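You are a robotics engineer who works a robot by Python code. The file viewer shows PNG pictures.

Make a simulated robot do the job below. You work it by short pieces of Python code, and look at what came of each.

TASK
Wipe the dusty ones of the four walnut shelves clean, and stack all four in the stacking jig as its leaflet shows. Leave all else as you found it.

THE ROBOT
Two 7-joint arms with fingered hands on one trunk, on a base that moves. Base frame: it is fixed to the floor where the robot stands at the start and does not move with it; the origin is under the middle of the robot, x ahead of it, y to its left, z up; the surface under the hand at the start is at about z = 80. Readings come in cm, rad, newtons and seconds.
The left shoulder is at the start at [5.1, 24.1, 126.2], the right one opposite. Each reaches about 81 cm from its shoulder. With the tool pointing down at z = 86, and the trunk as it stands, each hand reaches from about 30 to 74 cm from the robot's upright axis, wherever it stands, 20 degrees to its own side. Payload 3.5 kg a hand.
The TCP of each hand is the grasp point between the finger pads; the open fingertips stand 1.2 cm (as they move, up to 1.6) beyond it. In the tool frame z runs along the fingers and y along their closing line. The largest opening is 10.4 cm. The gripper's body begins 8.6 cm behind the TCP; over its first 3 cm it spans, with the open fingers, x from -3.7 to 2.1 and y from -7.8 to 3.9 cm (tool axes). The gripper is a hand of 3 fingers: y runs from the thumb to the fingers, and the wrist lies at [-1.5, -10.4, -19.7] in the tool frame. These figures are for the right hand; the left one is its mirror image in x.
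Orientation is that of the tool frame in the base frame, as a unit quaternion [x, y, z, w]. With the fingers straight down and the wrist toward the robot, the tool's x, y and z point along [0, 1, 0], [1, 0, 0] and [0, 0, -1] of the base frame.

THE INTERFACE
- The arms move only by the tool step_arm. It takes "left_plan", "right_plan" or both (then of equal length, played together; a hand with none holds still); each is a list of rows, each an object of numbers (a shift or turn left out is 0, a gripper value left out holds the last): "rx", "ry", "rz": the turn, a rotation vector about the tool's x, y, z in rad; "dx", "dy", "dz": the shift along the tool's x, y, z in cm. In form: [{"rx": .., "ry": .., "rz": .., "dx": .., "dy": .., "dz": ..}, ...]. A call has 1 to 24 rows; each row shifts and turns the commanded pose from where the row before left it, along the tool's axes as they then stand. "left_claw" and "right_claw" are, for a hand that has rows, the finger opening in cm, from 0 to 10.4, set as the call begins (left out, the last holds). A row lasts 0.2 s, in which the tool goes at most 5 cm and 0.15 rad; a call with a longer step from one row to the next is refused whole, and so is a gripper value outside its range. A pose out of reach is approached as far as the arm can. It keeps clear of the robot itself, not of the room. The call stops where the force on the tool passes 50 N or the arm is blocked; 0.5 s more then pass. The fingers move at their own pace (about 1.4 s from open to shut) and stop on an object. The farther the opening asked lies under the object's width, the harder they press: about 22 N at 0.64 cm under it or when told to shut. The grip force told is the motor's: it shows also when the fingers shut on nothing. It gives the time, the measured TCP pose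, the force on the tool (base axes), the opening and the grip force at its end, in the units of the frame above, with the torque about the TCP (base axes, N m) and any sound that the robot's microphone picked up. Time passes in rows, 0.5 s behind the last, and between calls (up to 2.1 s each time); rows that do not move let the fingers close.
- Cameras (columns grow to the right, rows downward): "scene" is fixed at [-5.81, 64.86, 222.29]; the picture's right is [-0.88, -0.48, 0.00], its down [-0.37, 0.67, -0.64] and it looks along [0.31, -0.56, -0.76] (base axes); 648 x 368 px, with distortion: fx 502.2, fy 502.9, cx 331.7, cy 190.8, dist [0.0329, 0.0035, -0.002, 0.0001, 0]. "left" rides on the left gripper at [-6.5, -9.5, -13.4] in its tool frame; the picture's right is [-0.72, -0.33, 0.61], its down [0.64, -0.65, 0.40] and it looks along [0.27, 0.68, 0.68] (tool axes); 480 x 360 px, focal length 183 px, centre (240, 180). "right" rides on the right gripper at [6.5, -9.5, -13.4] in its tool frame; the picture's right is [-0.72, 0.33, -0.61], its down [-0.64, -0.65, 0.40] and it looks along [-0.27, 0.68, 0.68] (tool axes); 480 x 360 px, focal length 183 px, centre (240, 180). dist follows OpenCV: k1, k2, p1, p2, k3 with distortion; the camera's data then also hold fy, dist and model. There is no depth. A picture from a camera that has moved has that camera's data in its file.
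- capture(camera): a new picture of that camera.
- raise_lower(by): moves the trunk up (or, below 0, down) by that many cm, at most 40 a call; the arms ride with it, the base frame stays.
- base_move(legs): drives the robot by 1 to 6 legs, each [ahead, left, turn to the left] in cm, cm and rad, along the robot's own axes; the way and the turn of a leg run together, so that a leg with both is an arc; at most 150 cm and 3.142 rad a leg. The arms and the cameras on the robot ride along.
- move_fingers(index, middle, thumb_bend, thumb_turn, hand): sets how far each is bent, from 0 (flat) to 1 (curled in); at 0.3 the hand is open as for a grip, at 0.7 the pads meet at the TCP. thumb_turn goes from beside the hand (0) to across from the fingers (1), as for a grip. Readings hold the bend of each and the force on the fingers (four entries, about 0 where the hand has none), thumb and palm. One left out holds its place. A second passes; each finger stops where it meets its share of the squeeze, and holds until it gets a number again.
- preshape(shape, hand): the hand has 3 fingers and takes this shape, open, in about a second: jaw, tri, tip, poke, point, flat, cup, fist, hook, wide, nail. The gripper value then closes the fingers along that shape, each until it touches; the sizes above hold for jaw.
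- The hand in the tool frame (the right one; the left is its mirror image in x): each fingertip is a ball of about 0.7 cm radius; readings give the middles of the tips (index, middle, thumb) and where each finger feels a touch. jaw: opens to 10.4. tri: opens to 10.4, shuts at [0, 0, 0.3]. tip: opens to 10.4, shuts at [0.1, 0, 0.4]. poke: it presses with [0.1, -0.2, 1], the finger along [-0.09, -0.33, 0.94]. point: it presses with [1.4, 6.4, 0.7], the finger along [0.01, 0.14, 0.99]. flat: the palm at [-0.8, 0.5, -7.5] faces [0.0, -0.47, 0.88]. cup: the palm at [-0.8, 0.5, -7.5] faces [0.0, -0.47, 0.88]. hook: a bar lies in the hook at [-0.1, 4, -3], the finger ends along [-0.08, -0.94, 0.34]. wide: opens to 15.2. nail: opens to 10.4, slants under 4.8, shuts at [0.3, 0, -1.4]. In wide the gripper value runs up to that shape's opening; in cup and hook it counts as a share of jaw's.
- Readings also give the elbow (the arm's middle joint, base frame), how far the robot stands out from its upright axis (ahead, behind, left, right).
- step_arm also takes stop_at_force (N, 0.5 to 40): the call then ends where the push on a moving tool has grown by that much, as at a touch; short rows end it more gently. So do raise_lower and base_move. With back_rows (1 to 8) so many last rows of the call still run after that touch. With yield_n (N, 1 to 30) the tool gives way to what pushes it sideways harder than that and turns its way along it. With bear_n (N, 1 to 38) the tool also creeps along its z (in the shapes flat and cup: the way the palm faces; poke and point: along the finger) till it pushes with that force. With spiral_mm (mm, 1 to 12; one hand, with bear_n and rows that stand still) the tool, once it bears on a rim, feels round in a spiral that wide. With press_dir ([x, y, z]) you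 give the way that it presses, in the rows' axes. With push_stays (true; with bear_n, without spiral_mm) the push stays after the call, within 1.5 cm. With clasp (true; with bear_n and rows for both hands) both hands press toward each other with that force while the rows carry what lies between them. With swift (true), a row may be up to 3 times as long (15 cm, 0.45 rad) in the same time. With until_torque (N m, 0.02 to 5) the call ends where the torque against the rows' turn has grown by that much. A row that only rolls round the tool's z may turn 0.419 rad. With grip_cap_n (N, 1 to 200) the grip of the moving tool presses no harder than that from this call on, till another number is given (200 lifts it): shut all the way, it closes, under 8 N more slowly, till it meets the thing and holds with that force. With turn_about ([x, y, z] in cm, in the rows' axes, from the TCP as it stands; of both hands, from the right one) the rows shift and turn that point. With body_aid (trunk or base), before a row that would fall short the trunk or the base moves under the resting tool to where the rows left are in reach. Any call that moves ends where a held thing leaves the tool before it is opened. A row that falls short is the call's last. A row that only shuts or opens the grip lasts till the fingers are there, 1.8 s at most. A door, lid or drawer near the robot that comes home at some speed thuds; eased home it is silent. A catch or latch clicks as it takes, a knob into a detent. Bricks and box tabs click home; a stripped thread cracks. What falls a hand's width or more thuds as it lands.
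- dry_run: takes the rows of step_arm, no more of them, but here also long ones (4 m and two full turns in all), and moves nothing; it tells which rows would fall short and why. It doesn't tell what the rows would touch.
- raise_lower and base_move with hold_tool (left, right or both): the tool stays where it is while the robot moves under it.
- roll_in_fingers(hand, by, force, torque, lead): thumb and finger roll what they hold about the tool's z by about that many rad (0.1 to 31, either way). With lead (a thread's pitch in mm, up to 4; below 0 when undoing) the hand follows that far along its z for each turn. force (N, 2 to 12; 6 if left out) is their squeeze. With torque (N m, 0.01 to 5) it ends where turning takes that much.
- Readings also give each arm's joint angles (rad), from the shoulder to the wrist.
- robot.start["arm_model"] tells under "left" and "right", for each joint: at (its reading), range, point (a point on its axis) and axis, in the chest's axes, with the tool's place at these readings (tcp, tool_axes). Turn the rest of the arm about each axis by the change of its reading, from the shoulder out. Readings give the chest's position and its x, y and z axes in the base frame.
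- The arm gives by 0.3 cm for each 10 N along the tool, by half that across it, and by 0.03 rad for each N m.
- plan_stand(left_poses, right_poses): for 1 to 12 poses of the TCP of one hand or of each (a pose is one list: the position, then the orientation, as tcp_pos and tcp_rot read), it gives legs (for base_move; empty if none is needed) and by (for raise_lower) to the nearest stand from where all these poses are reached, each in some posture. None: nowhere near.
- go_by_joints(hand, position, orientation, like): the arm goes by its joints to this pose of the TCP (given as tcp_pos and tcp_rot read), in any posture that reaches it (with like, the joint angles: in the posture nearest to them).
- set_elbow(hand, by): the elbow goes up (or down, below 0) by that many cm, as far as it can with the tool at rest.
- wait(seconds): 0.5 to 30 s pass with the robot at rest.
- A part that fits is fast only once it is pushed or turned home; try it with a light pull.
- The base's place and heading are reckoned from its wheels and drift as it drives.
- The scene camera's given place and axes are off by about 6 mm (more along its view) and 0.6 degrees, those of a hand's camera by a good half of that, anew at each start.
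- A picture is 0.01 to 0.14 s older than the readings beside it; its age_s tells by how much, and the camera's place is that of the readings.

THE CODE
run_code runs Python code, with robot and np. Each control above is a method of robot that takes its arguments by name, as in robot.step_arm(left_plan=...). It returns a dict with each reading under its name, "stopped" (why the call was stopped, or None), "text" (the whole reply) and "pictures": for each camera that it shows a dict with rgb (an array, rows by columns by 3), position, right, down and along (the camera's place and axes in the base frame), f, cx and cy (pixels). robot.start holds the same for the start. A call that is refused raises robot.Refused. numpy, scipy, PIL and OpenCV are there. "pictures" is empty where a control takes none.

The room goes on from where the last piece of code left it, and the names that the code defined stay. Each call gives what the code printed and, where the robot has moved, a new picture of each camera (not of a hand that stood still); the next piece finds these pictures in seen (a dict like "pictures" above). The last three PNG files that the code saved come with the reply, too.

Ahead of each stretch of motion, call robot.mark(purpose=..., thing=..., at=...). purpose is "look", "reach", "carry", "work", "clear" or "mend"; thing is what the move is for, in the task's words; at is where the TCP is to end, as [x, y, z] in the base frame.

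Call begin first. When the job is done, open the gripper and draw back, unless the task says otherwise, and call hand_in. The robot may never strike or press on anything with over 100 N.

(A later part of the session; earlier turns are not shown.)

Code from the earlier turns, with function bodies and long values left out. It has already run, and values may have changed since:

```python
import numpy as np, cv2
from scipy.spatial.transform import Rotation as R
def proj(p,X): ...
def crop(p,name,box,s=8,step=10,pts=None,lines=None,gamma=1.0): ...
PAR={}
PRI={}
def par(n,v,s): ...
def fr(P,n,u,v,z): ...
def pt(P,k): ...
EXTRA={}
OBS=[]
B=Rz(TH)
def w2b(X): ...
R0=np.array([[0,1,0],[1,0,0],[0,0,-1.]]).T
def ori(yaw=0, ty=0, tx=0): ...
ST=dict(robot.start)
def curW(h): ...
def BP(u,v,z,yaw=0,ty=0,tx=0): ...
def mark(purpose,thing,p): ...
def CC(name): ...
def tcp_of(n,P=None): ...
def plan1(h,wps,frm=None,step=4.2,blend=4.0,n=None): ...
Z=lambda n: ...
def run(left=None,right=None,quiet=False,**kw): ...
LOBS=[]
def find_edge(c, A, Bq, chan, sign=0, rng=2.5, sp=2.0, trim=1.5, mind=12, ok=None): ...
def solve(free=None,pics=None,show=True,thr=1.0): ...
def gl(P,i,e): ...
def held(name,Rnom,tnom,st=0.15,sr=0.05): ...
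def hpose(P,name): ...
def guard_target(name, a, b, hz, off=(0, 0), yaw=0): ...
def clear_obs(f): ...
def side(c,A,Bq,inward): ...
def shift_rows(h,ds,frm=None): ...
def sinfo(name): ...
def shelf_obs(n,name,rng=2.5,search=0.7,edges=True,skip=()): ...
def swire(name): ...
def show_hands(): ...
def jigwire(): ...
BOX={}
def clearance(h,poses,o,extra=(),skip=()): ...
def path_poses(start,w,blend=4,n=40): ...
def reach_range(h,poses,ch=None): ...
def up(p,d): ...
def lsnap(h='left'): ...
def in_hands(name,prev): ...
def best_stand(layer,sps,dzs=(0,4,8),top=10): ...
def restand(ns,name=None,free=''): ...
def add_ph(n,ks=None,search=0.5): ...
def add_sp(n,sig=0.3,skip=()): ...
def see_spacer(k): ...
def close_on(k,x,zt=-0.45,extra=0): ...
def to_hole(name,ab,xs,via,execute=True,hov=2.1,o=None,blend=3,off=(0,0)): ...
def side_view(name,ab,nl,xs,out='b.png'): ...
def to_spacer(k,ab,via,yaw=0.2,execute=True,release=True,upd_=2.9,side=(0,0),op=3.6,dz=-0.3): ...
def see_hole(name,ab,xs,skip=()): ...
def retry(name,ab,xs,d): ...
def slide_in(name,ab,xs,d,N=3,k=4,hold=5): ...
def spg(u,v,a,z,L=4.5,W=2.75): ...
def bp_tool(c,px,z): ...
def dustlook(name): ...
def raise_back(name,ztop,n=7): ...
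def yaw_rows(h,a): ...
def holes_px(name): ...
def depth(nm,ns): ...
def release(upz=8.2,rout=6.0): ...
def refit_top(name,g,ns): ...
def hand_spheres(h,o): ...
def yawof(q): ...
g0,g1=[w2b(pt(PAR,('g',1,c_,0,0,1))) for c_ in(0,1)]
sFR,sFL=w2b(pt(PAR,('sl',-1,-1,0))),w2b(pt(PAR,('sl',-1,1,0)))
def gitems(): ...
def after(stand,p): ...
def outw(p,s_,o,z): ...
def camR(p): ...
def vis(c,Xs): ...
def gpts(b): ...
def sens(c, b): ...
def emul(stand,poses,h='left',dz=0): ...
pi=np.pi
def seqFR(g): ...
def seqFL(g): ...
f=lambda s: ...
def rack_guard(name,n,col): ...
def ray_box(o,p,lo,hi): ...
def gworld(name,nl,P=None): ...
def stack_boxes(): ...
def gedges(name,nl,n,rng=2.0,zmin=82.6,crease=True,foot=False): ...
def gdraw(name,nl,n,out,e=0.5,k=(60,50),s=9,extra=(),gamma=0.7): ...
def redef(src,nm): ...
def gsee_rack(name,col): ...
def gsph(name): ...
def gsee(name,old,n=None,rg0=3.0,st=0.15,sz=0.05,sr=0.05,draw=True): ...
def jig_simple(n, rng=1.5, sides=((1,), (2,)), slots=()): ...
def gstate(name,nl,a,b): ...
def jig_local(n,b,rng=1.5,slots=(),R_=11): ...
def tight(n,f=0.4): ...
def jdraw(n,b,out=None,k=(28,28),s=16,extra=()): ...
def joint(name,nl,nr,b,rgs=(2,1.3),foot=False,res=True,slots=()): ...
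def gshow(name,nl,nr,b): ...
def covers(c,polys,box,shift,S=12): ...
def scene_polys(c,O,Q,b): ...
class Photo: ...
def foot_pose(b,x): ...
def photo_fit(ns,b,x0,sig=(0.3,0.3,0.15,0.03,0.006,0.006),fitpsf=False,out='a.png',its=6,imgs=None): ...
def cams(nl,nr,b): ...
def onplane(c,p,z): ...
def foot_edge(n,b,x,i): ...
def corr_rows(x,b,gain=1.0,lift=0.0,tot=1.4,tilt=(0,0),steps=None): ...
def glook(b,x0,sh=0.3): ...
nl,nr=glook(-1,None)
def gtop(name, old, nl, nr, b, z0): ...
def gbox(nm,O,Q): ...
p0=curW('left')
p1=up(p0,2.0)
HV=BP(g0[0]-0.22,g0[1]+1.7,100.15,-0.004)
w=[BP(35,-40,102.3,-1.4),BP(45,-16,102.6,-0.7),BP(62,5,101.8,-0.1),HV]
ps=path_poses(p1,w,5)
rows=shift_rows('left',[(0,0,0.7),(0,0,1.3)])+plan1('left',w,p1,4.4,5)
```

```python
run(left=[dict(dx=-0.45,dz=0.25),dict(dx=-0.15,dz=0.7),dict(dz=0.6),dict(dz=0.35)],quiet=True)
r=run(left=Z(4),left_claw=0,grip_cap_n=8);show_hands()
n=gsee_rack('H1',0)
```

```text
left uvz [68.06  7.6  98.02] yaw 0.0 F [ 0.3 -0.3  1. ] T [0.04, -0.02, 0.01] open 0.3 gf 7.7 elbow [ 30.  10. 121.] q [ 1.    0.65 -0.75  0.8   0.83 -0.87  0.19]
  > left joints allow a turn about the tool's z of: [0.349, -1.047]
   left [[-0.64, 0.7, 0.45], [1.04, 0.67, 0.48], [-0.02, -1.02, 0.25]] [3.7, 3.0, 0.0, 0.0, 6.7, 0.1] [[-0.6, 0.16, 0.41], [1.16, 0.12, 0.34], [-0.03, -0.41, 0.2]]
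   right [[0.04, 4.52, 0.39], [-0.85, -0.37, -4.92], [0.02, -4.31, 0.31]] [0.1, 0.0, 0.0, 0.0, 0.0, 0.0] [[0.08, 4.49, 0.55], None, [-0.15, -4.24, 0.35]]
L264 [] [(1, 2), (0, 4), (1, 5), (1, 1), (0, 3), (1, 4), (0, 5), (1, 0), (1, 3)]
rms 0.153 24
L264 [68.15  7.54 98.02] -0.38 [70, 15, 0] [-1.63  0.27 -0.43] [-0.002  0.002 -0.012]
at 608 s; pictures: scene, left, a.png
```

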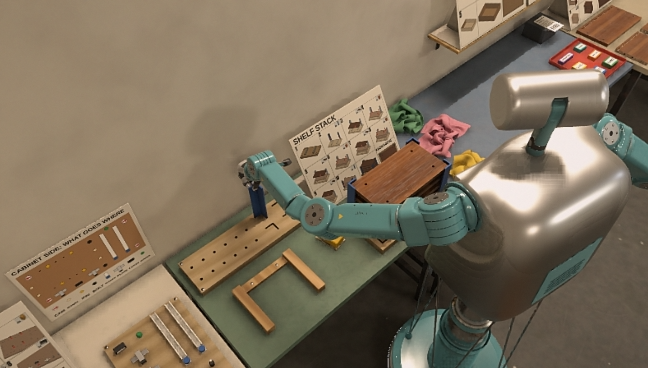

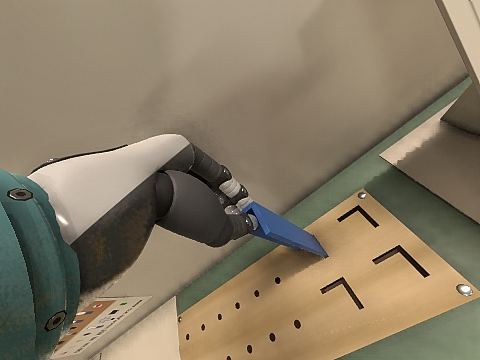

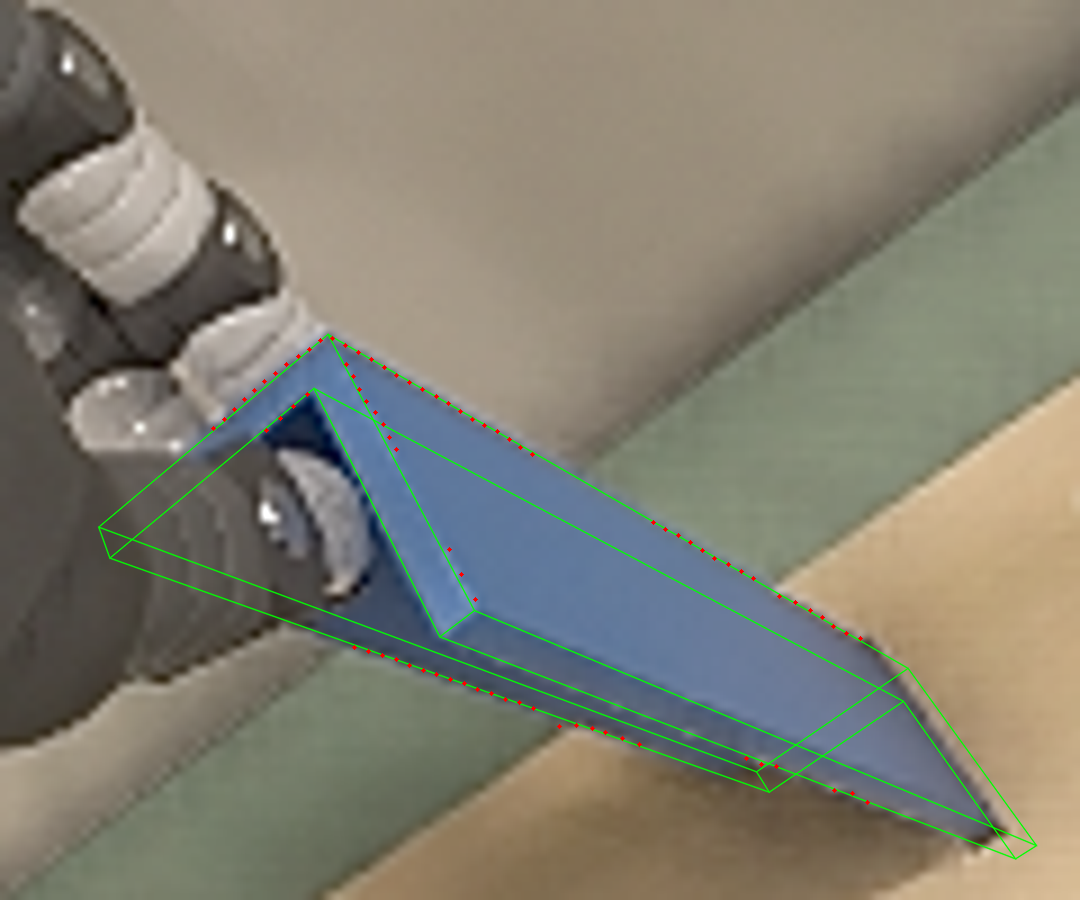

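```python
mark('carry','corner guard',BP(sFL[0]+0.27,sFL[1]-1.8,99.1,-pi))
r=run(left=shift_rows('left',[(0,0,0.4),(0,0,0.7),(0,0,0.9),(0,0,1.1),(-0.8,0,1.0),(-1.2,0,0.5)]));show_hands()
n=gsee('H2','H1',sz=0.08)
for rg in(1.5,1.3): k=gedges('H2',n,n,rg,foot=True);solve('H2_',[n],show=rg<1.4)
t,Q=hpose(PAR,'H2');print(k,'top',t.round(2),'foot',(t+Q@gl(PAR,0,1)).round(2),'rot',R.from_matrix(Q@R0).as_rotvec().round(3))
for k in('rack00','rack01'): BOX.pop(k)
GX=gsph('H2');PH=guard_target('H2',-1,1,0.9,off=(0.9,-0.9));print(w2b(PH[0]),R.from_matrix(PH[1]@ori(-pi).T).as_rotvec())
p0=curW('left')
w=[BP(53,3,103.3,-0.9),BP(41,-4,103.3,-1.8),BP(32,-9,102.3,-2.7),(PH[0]+B@[-1.6,2.6,0.6],PH[1]),PH]
ps=path_poses(p0,w,4);print(reach_range('left',ps),clearance('left',ps,0.4,GX),clearance('left',ps[:-3],0.4,GX,skip=('jig',)))
rows=plan1('left',w,None,4.2,4);print(len(rows))
print(robot.dry_run(left_plan=rows[:24])['text'])
```

```text
left uvz [ 66.22   7.37 102.63] yaw 0.0 F [-0.   0.6  0.1] T [0.02, -0.03, 0.01] open 0.29 gf 7.6 elbow [ 28.  14. 122.] q [ 0.98  0.78 -0.78  1.09  0.84 -1.01  0.34]
  > left joints allow a turn about the tool's z of: [0.698, -1.222]
   left [[-0.64, 0.7, 0.45], [1.04, 0.67, 0.48], [-0.02, -1.02, 0.25]] [3.9, 2.7, 0.0, 0.1, 6.6, 0.1] [[-0.72, 0.16, 0.3], [1.13, 0.08, 0.39], [-0.02, -0.37, 0.26]]
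   right [[0.04, 4.52, 0.39], [-0.85, -0.37, -4.92], [0.02, -4.31, 0.31]] [0.0, 0.0, 0.0, 0.0, 0.0, 0.0] [[0.08, 4.49, 0.55], None, [-0.15, -4.24, 0.35]]
rms 0.19 20
L265 [86, 20, 0] top [-1.61  0.29 -0.49] foot [-1.89 -0.   17.51] rot [ 0.016 -0.015 -0.025]
rms 0.192 21
[101, 20, 0] top [-1.61  0.3  -0.48] foot [-1.91 -0.02 17.52] rot [ 0.018 -0.016 -0.025]
[ 30.25877678 -16.0347164  100.96431502] [-0.0098046   0.02221582 -0.02953948]
(np.float64(38.5), np.float64(52.8)) (np.float64(0.77), 'jig', 39, 29) (np.float64(1.89), 'sponge', 24, 34)
25
every row is in reach
left fingertips at the last pose, as now bent (base frame): [[23.2, -22.4, 101.2], [22.6, -24.0, 101.2], [24.5, -23.6, 101.3]]
at 610 s; pictures: scene, left, a.png
```

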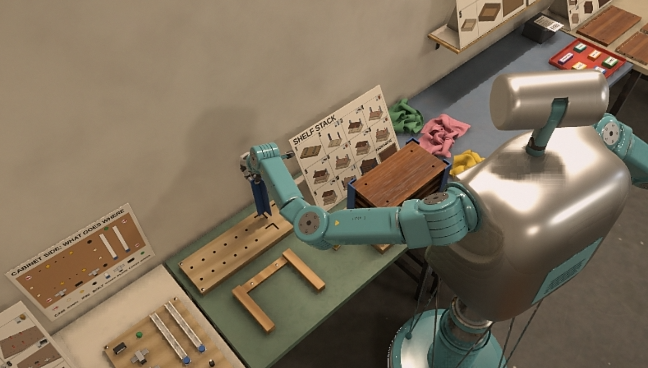

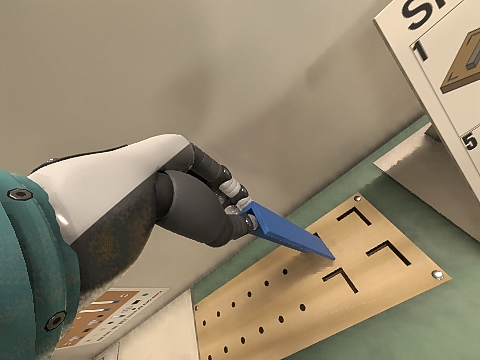

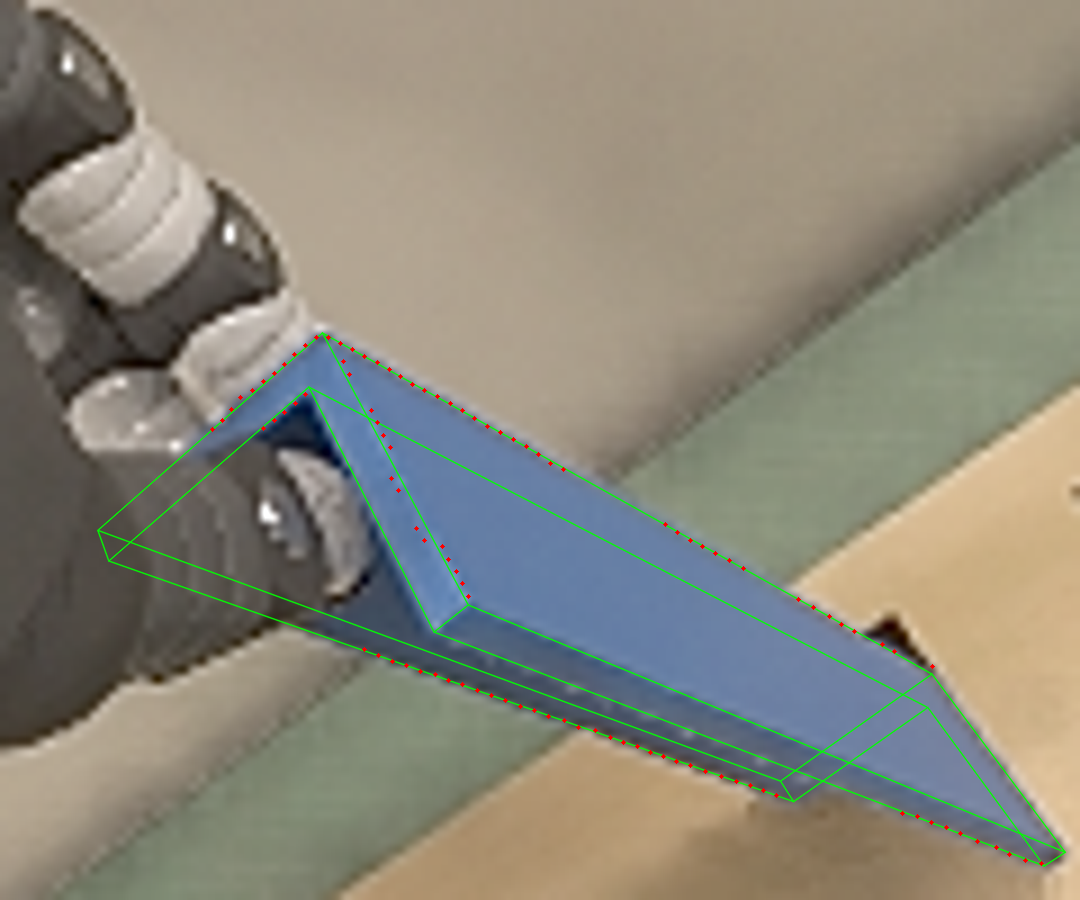

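```python
rows=plan1('left',w,None,4.2,4,24);mx=max(np.linalg.norm([r_.get(k,0) for k in('rx','ry','rz')]) for r_ in rows);print(mx)
if mx>0.1495:
    rows=plan1('left',w,None,4.2,4);run(left=rows[:20],quiet=True);r=run(left=plan1('left',w[-2:],None,2.5,2))
else: r=run(left=rows)
nl,nr=lsnap('left'),lsnap('right');show_hands()
gsee('H3','H2',n=nl,draw=False,rg0=2.5)
cams(nl,nr,1)
gdraw('H3',nl,nl,'a.png',e=0.6,extra=jigwire());gdraw('H3',nl,nr,'b.png',e=0.8,k=(50,40),s=10,extra=jigwire());
```

```text
0.1439800236941825
left uvz [ 30.18 -15.93 101.29] yaw 3.11 F [ 0.6 -0.2 -1.8] T [0.04, 0.01, -0.02] open 0.14 gf 8.4 elbow [ 31.   9. 121.] q [ 1.08  0.61 -1.32  1.79  1.79 -1.76 -1.82]
  > left joints allow a turn about the tool's z of: [1.92, -2.269]
   left [[-0.64, 0.7, 0.45], [1.12, 0.63, 0.4], [-0.02, -1.02, 0.25]] [3.7, 2.4, 0.0, 0.0, 6.1, 0.1] [[-0.56, 0.21, 0.33], [1.07, 0.07, 0.43], [0.01, -0.32, 0.28]]
   right [[0.04, 4.52, 0.39], [-0.85, -0.37, -4.92], [0.02, -4.31, 0.31]] [0.0, 0.0, 0.1, 0.0, 0.0, 0.0] [[0.08, 4.49, 0.55], None, [-0.15, -4.24, 0.35]]
rms 0.382 10
   L266 (('hg', 'H3', 'L266', 4, 0.375), ('hg', 'H3', 'L266', 4, 0.5)) [1.3 0.1]
L266 [27, 16, 0] top [-1.76  0.06 -0.74] foot [-0.81 -0.05 17.24] rot [ 0.005  0.053 -0.048]
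L266 {(1, 1): 34} [ 30.17 -15.84 101.26]
R267 {(1, 1): 7, (-1, 1): 23, (-1, -1): 0} [ 15.02 -53.49  85.13]
at 615 s; pictures: scene, left, a.png, b.png
```

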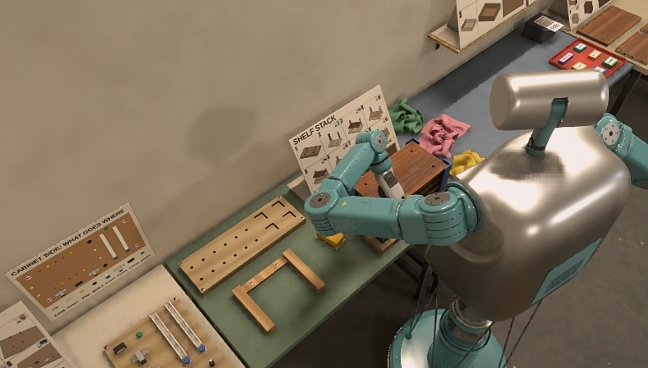

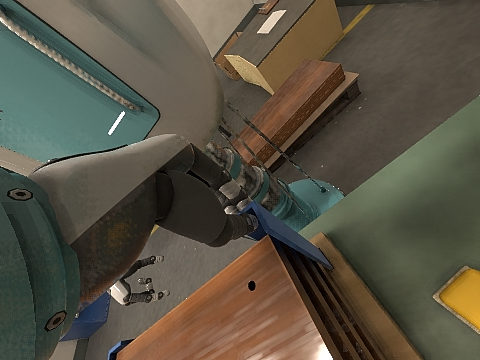

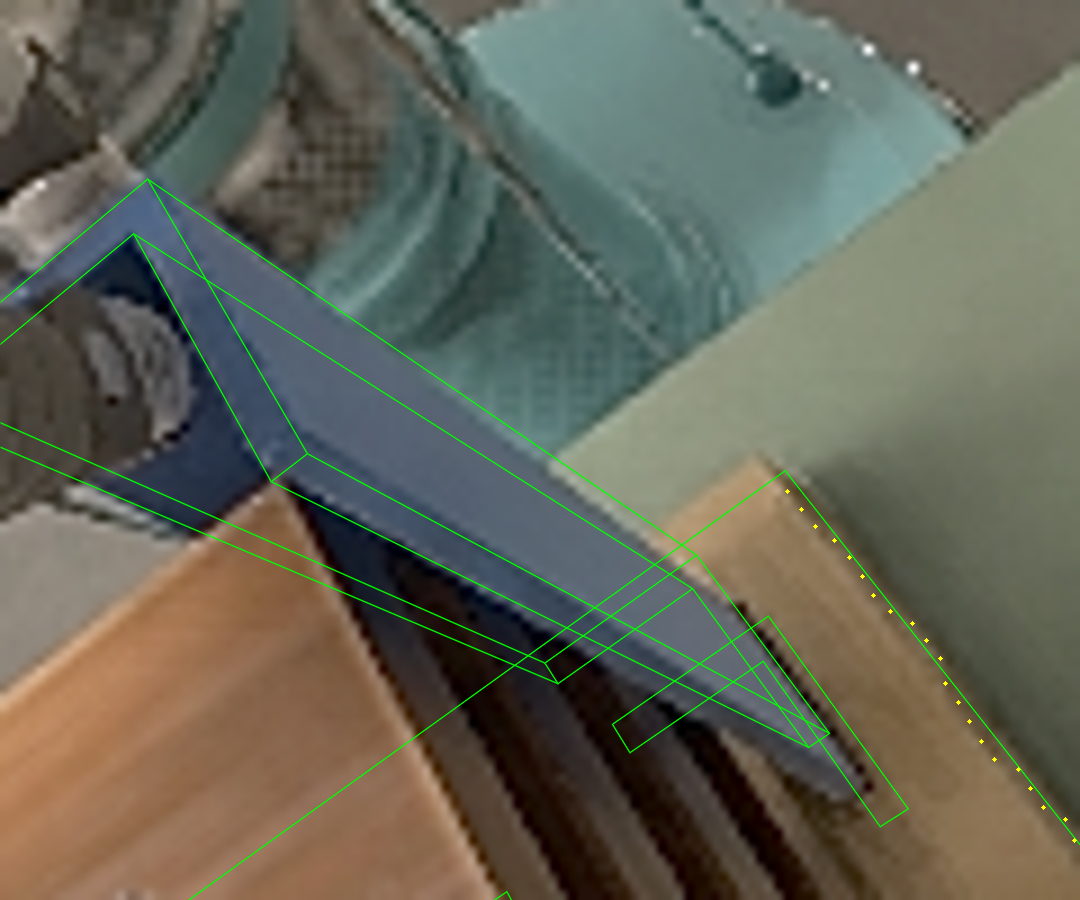

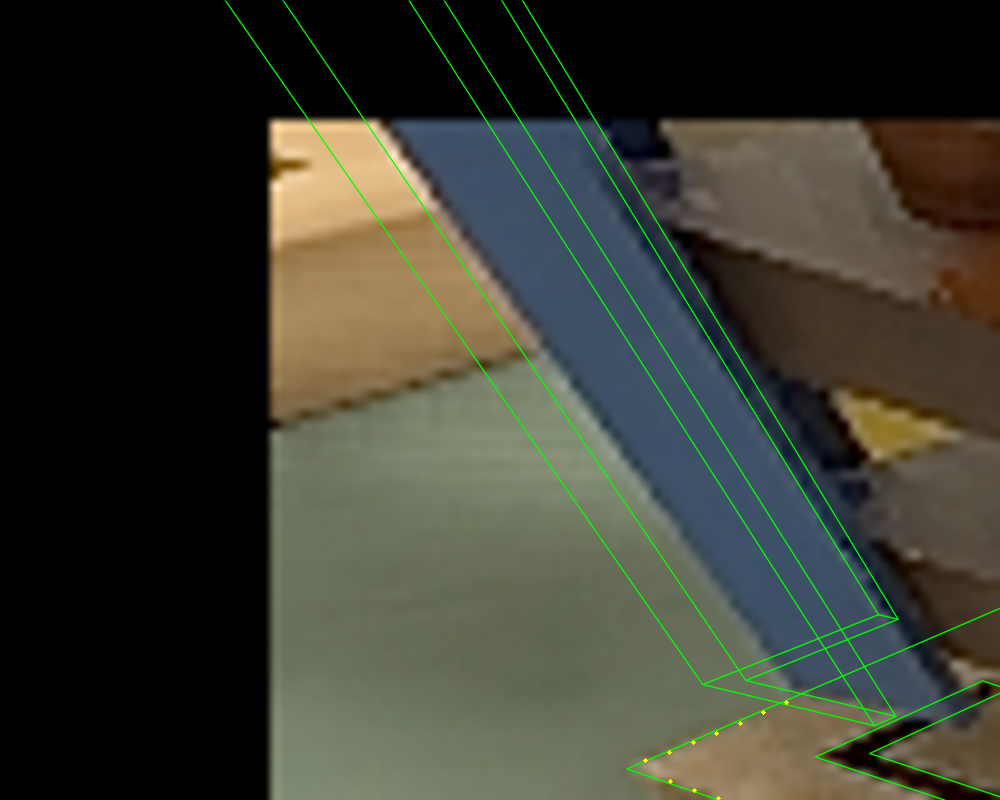

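```python
oL=proj(CC(nl),pt(PAR,('hg','H3',nl,0,0.6)))[0].astype(int)-[60,50];oR=proj(CC(nr),pt(PAR,('hg','H3',nl,0,0.8)))[0].astype(int)-[50,40]
t,Q=hpose(PAR,'H2');held('H3',Q,t,0.15,0.1);PRI['H3_t2']=(t[2],0.08)
clear_obs(lambda o:o[0]==nl)
for (i,e),p in(((0,1),(738,603)),((5,1),(868,790)),((4,1),(848,805)),((0,0),(148,180)),((5,0),(307,453))): OBS.append((nl,('hg','H3',nl,i,e),oL+np.array(p)/9,0.5))
for (i,e),p in(((1,1),(950,722)),((0,1),(797,695))): OBS.append((nr,('hg','H3',nl,i,e),oR+np.array(p)/10,0.7))
OBS.append((nl,('jc',-1,1),oL+np.array([762,455])/9,0.4))
for i in range(3): PRI[f'{nl}_pt{i}']=(0,0.3 if i<2 else 0.2)
solve(f'H3_|{nl}_p',[nl,nr]);gstate('H3',nl,-1,1);print(w2b(tcp_of(nl)[0]))
print(shelf_obs(nl,'D7',3,0.8,edges=False))
gdraw('H3',nl,nl,'a.png',e=0.6,extra=jigwire()+swire('D7'));gdraw('H3',nl,nr,'b.png',e=0.9,k=(40,40),s=11,extra=jigwire());
print(ST['left_tcp_pos'],r['text'])
```

```text
rms 0.718 10
   L266 ('hg', 'H3', 'L266', 5, 0) [-1.8 -0.9]
   L266 ('jc', -1, 1) [1.8 0.5]
   R267 ('hg', 'H3', 'L266', 0, 1) [-1.2 -0.8]
foot - slot (u,v,z): corner [ 0.04 -0.12  1.1 ] end1 [ 0.11 -0.11  1.32] end5 [ 0.03 -0.04  1.24] rot [-0.067 -0.043  0.022] top [-0.75  1.09 19.04]
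[ 30.34066843 -15.8759245  101.12205476]
[(-1, 1, np.float64(0.42), np.float64(0.01))]
[23.94, -24.77, 101.29] clock: 615.1
left_tcp_pos: [23.94, -24.77, 101.29]
left_tcp_rot: [-0.566, 0.824, 0.003, -0.015]
left_ft_force: [0.5, -0.4, -1.8]
left_wrist_torque: [0.04, 0.01, -0.02]
left_opening: 0.14
left_finger_force: 8.4
left_shape: jaw
left_bend: [0.69, 0.7, 0.68, 1.0]
left_finger forces: [3.7, 2.4, 0.0, 0.0, 6.1, 0.1]
left_fingertips: [[-0.64, 0.7, 0.45], [1.12, 0.63, 0.4], [-0.02, -1.02, 0.25]]
left_touch: [[-0.56, 0.21, 0.33], [1.07, 0.07, 0.43], [0.01, -0.32, 0.28]]
left_joint angles: [1.084, 0.611, -1.323, 1.787, 1.787, -1.761, -1.817]
left_elbow: [32.75, -1.59, 121.45]
right_tcp_pos: [-2.79, -55.17, 85.14]
right_tcp_rot: [0.809, 0.528, 0.163, -0.202]
right_ft_force: [-0.2, -0.5, 0.3]
right_wrist_torque: [-0.02, 0.01, 0.0]
right_opening: 7.5
right_finger_force: 0.7
right_shape: tip
right_bend: [0.4, 0.94, 0.43, 1.0]
right_finger forces: [0.0, 0.0, 0.1, 0.0, 0.0, 0.0]
right_fingertips: [[0.04, 4.52, 0.39], [-0.85, -0.37, -4.92], [0.02, -4.31, 0.31]]
right_joint angles: [-0.648, 0.845, -0.131, 2.033, 0.965, -0.548, 0.26]
right_elbow: [-38.42, -59.86, 116.66]
left joints allow a turn about the tool's z of: [1.92, -2.269]
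trunk travel left (down, up): [-43.7, 31.7]
robot x, y, heading: [-9.35, -22.81, -0.514]
stands out: [47.1, 24.0, 45.8, 54.0]
chest position: [-8.19, -23.68, 134.29]
chest axes: [[0.8722, -0.4871, -0.0447], [0.4876, 0.8731, 0.0001], [0.039, -0.0219, 0.999]]
at 615 s; pictures: a.png, b.png
```

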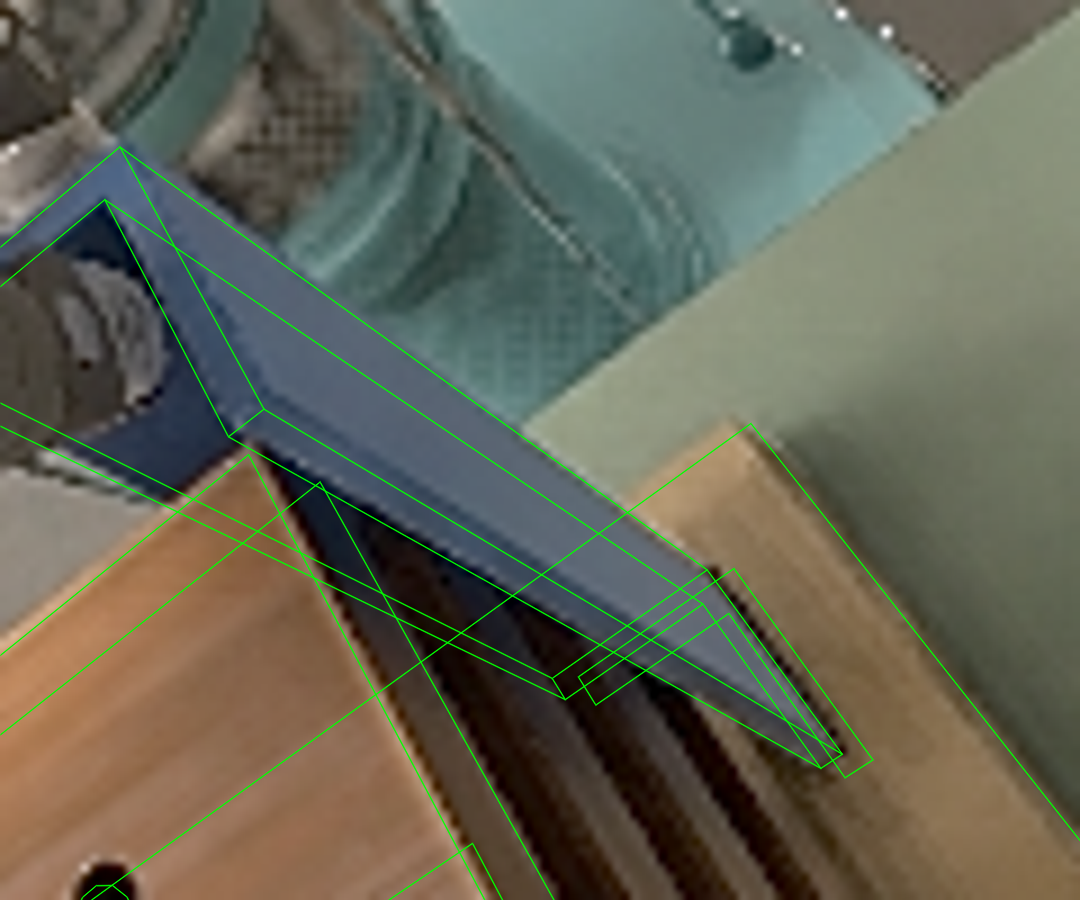

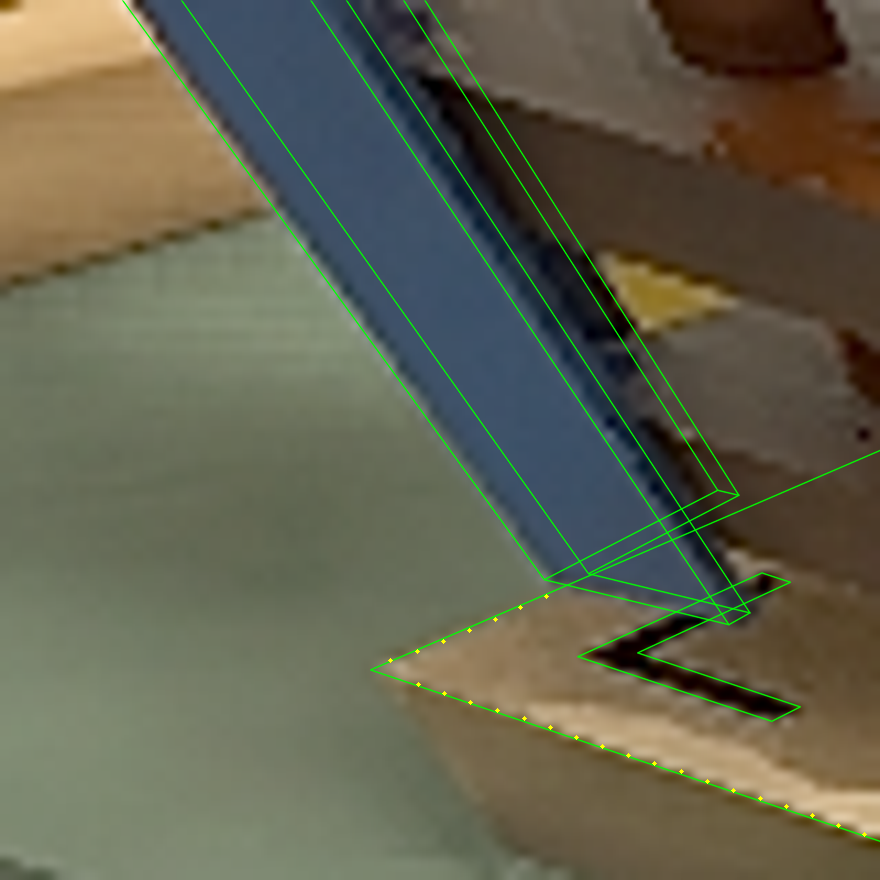

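```python
for i in range(3): PRI[f'{nl}_pr{i}']=(0,0.008);PRI[f'{nl}_pt{i}']=(0,0.3)
OBS[:]=[o for o in OBS if not(o[0]==nl and o[1][0]=='hg' and o[1][3:]==(5,0))]
solve(f'H3_|{nl}_p',[nl,nr]);gstate('H3',nl,-1,1);print(w2b(tcp_of(nl)[0]),[round(PAR[f'{nl}_pr{i}'],4) for i in range(3)])
for rg in(2,1.5):
    k=[gedges('H3',nl,nl,rg,foot=False),gedges('H3',nl,nr,rg,foot=False),jig_local(nl,1,rg,R_=20)]
    solve(f'H3_|{nl}_p',[nl,nr],show=rg<2)
print(k);gstate('H3',nl,-1,1);print(w2b(tcp_of(nl)[0]),[round(PAR[f'{nl}_pr{i}'],4) for i in range(3)])
t,Q=hpose(PAR,'H3');print('in hand: top',t.round(2),'foot',(t+Q@gl(PAR,0,1)).round(2),'rot',R.from_matrix(Q@R0).as_rotvec().round(3))
gdraw('H3',nl,nl,'a.png',e=0.6,extra=jigwire()+swire('D7'));gdraw('H3',nl,nr,'b.png',e=0.9,k=(40,40),s=11,extra=jigwire());
```

```text
rms 0.428 10
   R267 ('hg', 'H3', 'L266', 0, 1) [-0.6 -1.6]
foot - slot (u,v,z): corner [0.27 0.01 1.1 ] end1 [0.25 0.02 1.27] end5 [ 0.27 -0.01  1.26] rot [-0.053 -0.05  -0.007] top [-0.63  0.97 19.05]
[ 30.51813377 -15.98940248 101.16046394] [np.float64(-0.0032), np.float64(-0.0113), np.float64(0.0033)]
rms 0.243 24
[[47, 25, 0], [39, 0, 0], ({(1, 1): 51, (-1, 1): 5}, {})]
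foot - slot (u,v,z): corner [ 0.03 -0.27  1.25] end1 [ 0.07 -0.25  1.52] end5 [ 0.03 -0.21  1.36] rot [-0.082 -0.032  0.014] top [-0.56  1.2  19.18]
[ 30.56612714 -15.84475731 101.27698006] [np.float64(0.0003), np.float64(-0.0098), np.float64(-0.0059)]
in hand: top [-1.71  0.28 -0.45] foot [-0.59 -0.62 17.49] rot [ 0.048  0.063 -0.047]
at 615 s; pictures: a.png, b.png
```

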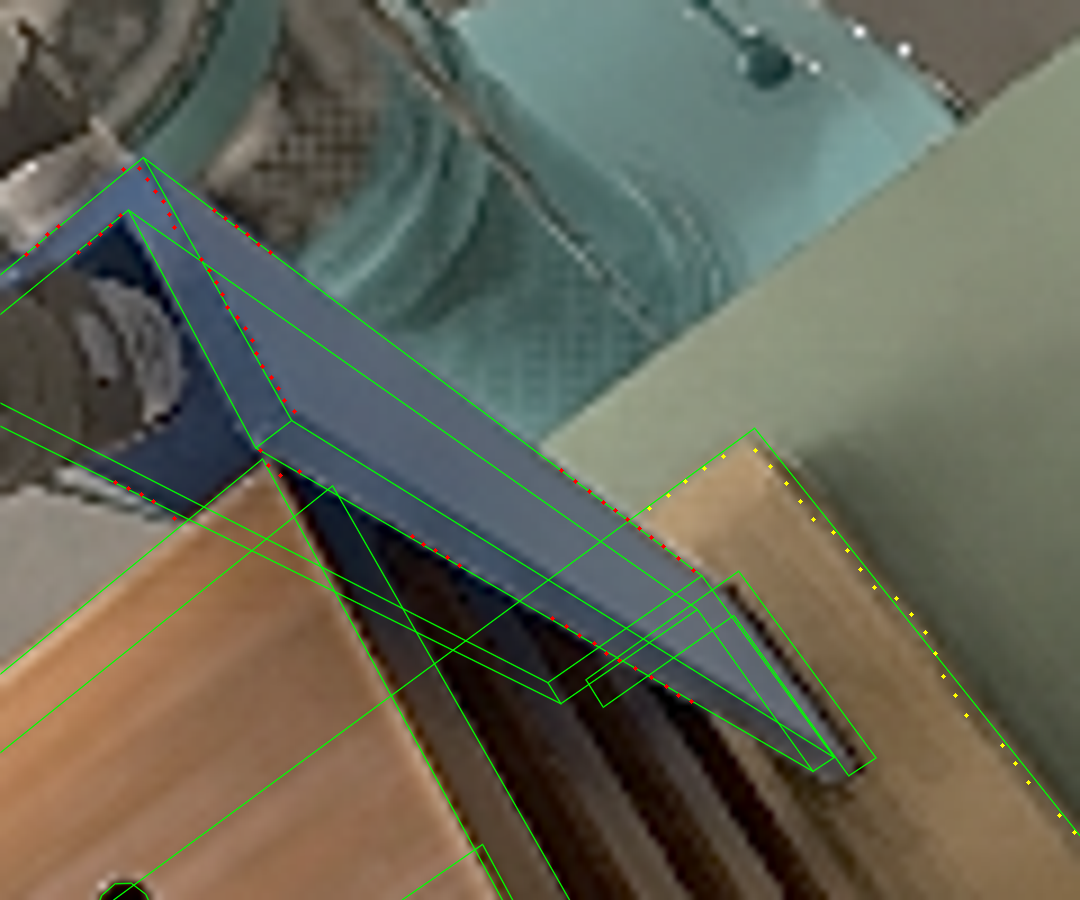

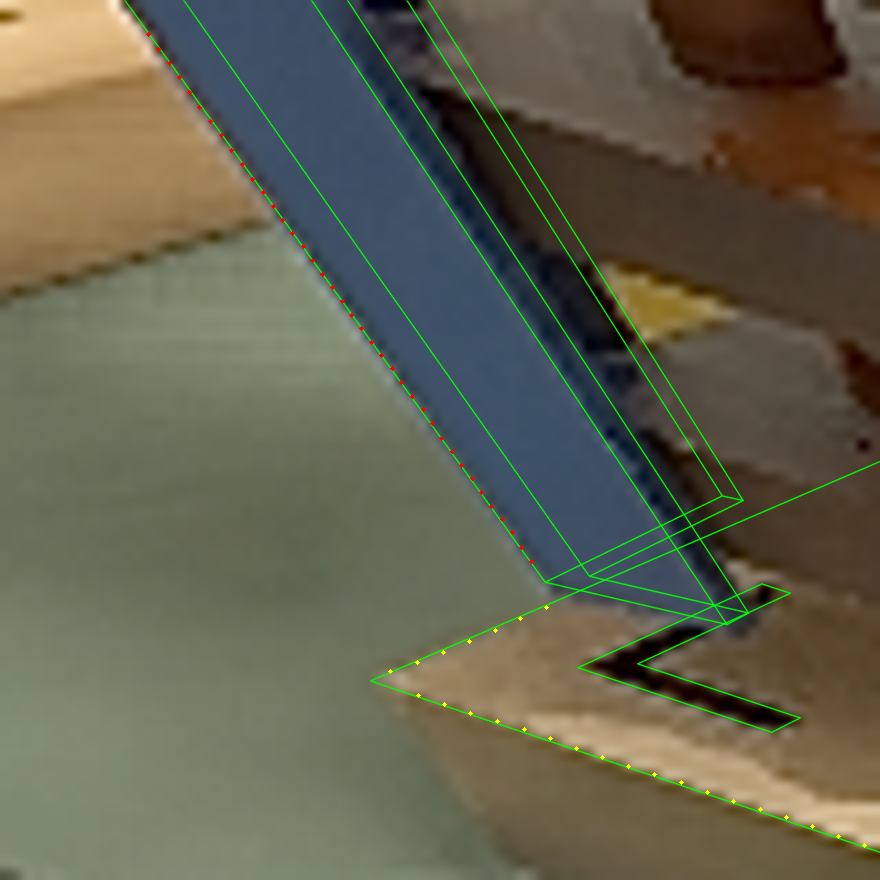

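```python
def avg(h,k=4): return np.mean([np.asarray(robot.capture(camera=h)['pictures'][h]['rgb'],float) for i in range(k)],0)
c=dict(CC(nl));c['rgb']=np.clip(avg('left')*1.7,0,255);q=proj(c,pt(PAR,('sl',-1,1,0)))[0].astype(int)
crop(c,'a.png',(q[0]-25,q[1]-25,q[0]+55,q[1]+55),s=12,step=0)
c=dict(CC(nr));c['rgb']=np.clip(avg('right')*1.5,0,255);q=proj(c,pt(PAR,('sl',-1,1,0)))[0].astype(int)
crop(c,'b.png',(0,0,130,90),s=10,step=0);
```

```text
at 615 s; pictures: a.png, b.png
```

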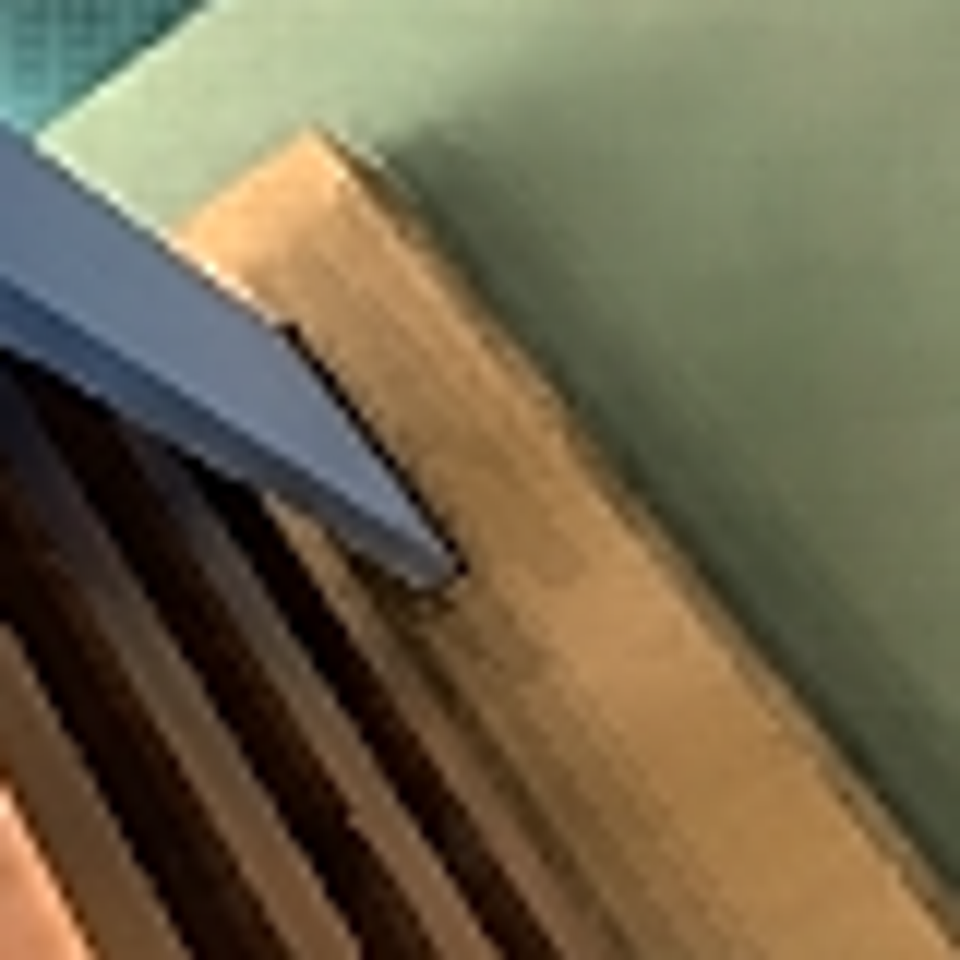

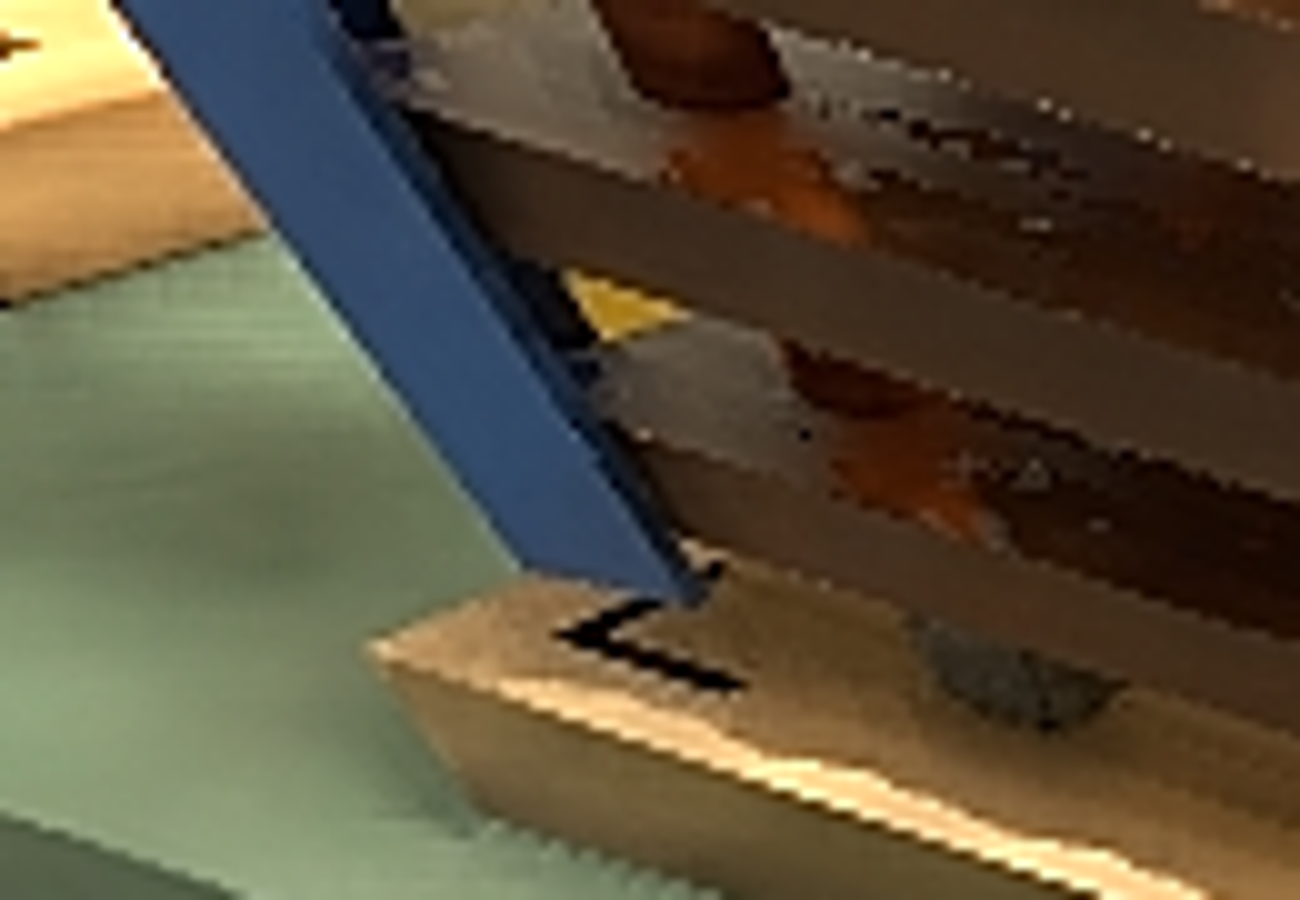

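```python
Ps=['L248','L250','L255','L257','L259','L261']
for n_ in Ps[2:]:
    clear_obs(lambda o:o[0]==n_ and o[1][0]=='hg');jig_local(n_,-1,1.5)
    for i in range(3): PRI[f'{n_}_pt{i}']=(0,0.15);PRI[f'{n_}_pr{i}']=(0,0.003)
print([len(shelf_obs(n_,'D7',3,0.6,edges=False)) for n_ in Ps]);solve('D7_|'+'|'.join(n_+'_p' for n_ in Ps),Ps);print(sinfo('D7'))
par('jb_v',0,0.2)
EXTRA['jb']=lambda P,k: fr(P,'jig',k[1]*P['jg_u'],P['jg_v']+P['jb_v'],80.2)
def left_feats(n,rg,rim=True):
    clear_obs(lambda o:o[0]==n and o[1][0] in('jx','jb','jc','sl','sf'));jig_local(n,1,rg,slots=((-1,1),) if rim else (),R_=20)
    LOBS[:]=[o for o in LOBS if not(o[0]==n and o[1][0]=='jx' and o[1][2:]==(1,1))];tight(n,0.5)
    c=CC(n);A,Bq=pt(PAR,('jb',-1)),pt(PAR,('jb',1));s=side(c,A,Bq,-B[:,1])
    e=find_edge(c,A+(Bq-A)*0.05,Bq,lambda im:(im[...,0]-im[...,1])/(im[...,0]+im[...,1]+10)*200,s,rg,2.5,2,8);LOBS.append((n,('jb',-1),('jb',1),e,0.15))
    shelf_obs(n,'D7',3,0.6,edges=False);OBS[:]=[o[:3]+(0.6,) if o[0]==n and o[1][0]=='sf' else o for o in OBS]
    return [(o[1],len(o[3])) for o in LOBS if o[0]==n and o[1][0]!='hg']
clear_obs(lambda o:o[0] in(nl,nr) and o[1][0]=='hg')
for rg in(2.5,1.8,1.3): k=left_feats(nl,rg);solve(f'{nl}_p|jb_v',[nl],show=rg<1.4,thr=0.3)
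print(k,PAR['jb_v'],w2b(tcp_of(nl)[0]),[round(PAR[f'{nl}_pr{i}'],4) for i in range(3)])
for (i,e),p in(((0,1),(738,603)),((5,1),(868,790)),((4,1),(848,805))): OBS.append((nl,('hg','H3',nl,i,e),oL+np.array(p)/9,0.5))
for (i,e),p in(((1,1),(950,722)),((0,1),(797,695))): OBS.append((nr,('hg','H3',nl,i,e),oR+np.array(p)/10,0.5))
keepO=[o for o in OBS if o[1][0]=='hg' and o[1][1]=='H3']
for rg in(2,1.5):
    k=[gedges('H3',nl,nl,rg,foot=False),gedges('H3',nl,nr,rg,foot=True)];OBS.extend(keepO);solve(f'H3_|{nl}_p',[nl,nr],show=rg<2,thr=0.5)
print(k);gstate('H3',nl,-1,1);print(w2b(tcp_of(nl)[0]))
t,Q=hpose(PAR,'H3');print('in hand: top',t.round(2),'foot',(t+Q@gl(PAR,0,1)).round(2),'rot',R.from_matrix(Q@R0).as_rotvec().round(3))
gdraw('H3',nl,nl,'a.png',e=0.6,extra=jigwire()+swire('D7'));gdraw('H3',nl,nr,'b.png',e=0.9,k=(40,40),s=11,extra=jigwire());
```

```text
[1, 1, 2, 2, 2, 2]
rms 0.172 46
   L250 ('lm', 19) [ 1.  -0.4]
[np.float64(39.46), np.float64(-31.14), np.float64(-0.006), np.float64(97.51)]
rms 0.153 4
[(('jx', 'L1', -1, 1), 5), (('sl', -1, 1, 5), 16), (('jb', -1), 57)] 0.05765514281687249 [ 30.60412015 -15.76696899 101.32090537] [np.float64(0.0043), np.float64(-0.008), np.float64(0.0024)]
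rms 0.399 29
   L266 ('sf', 'D7', 'h', -1, 1) [-0.8  1. ]
   L266 ('hg', 'H3', 'L266', 0, 1) [-1.3  0.1]
   L266 ('hg', 'H3', 'L266', 5, 1) [-0.8 -0.3]
   L266 ('hg', 'H3', 'L266', 4, 1) [-1.  -0.4]
   L266 (('hg', 'H3', 'L266', 4, 0.0), ('hg', 'H3', 'L266', 4, 0.125)) [0.6 0.6]
   L266 (('hg', 'H3', 'L266', 5, 0.0), ('hg', 'H3', 'L266', 0, 0.0)) [0.2 0.5]
   R267 ('hg', 'H3', 'L266', 1, 1) [1.3 0.6]
   R267 ('hg', 'H3', 'L266', 0, 1) [-0.1 -0.7]
[[46, 25, 0], [44, 0, 0]]
foot - slot (u,v,z): corner [ 0.22 -0.06  1.  ] end1 [ 0.3  -0.05  1.23] end5 [0.21 0.03 1.17] rot [-0.07  -0.051  0.027] top [-0.71  1.19 18.93]
[ 30.47550058 -15.83126302 101.07636087]
in hand: top [-1.69  0.33 -0.39] foot [-0.7  -0.87 17.54] rot [ 0.065  0.056 -0.05 ]
at 615 s; pictures: a.png, b.png
```

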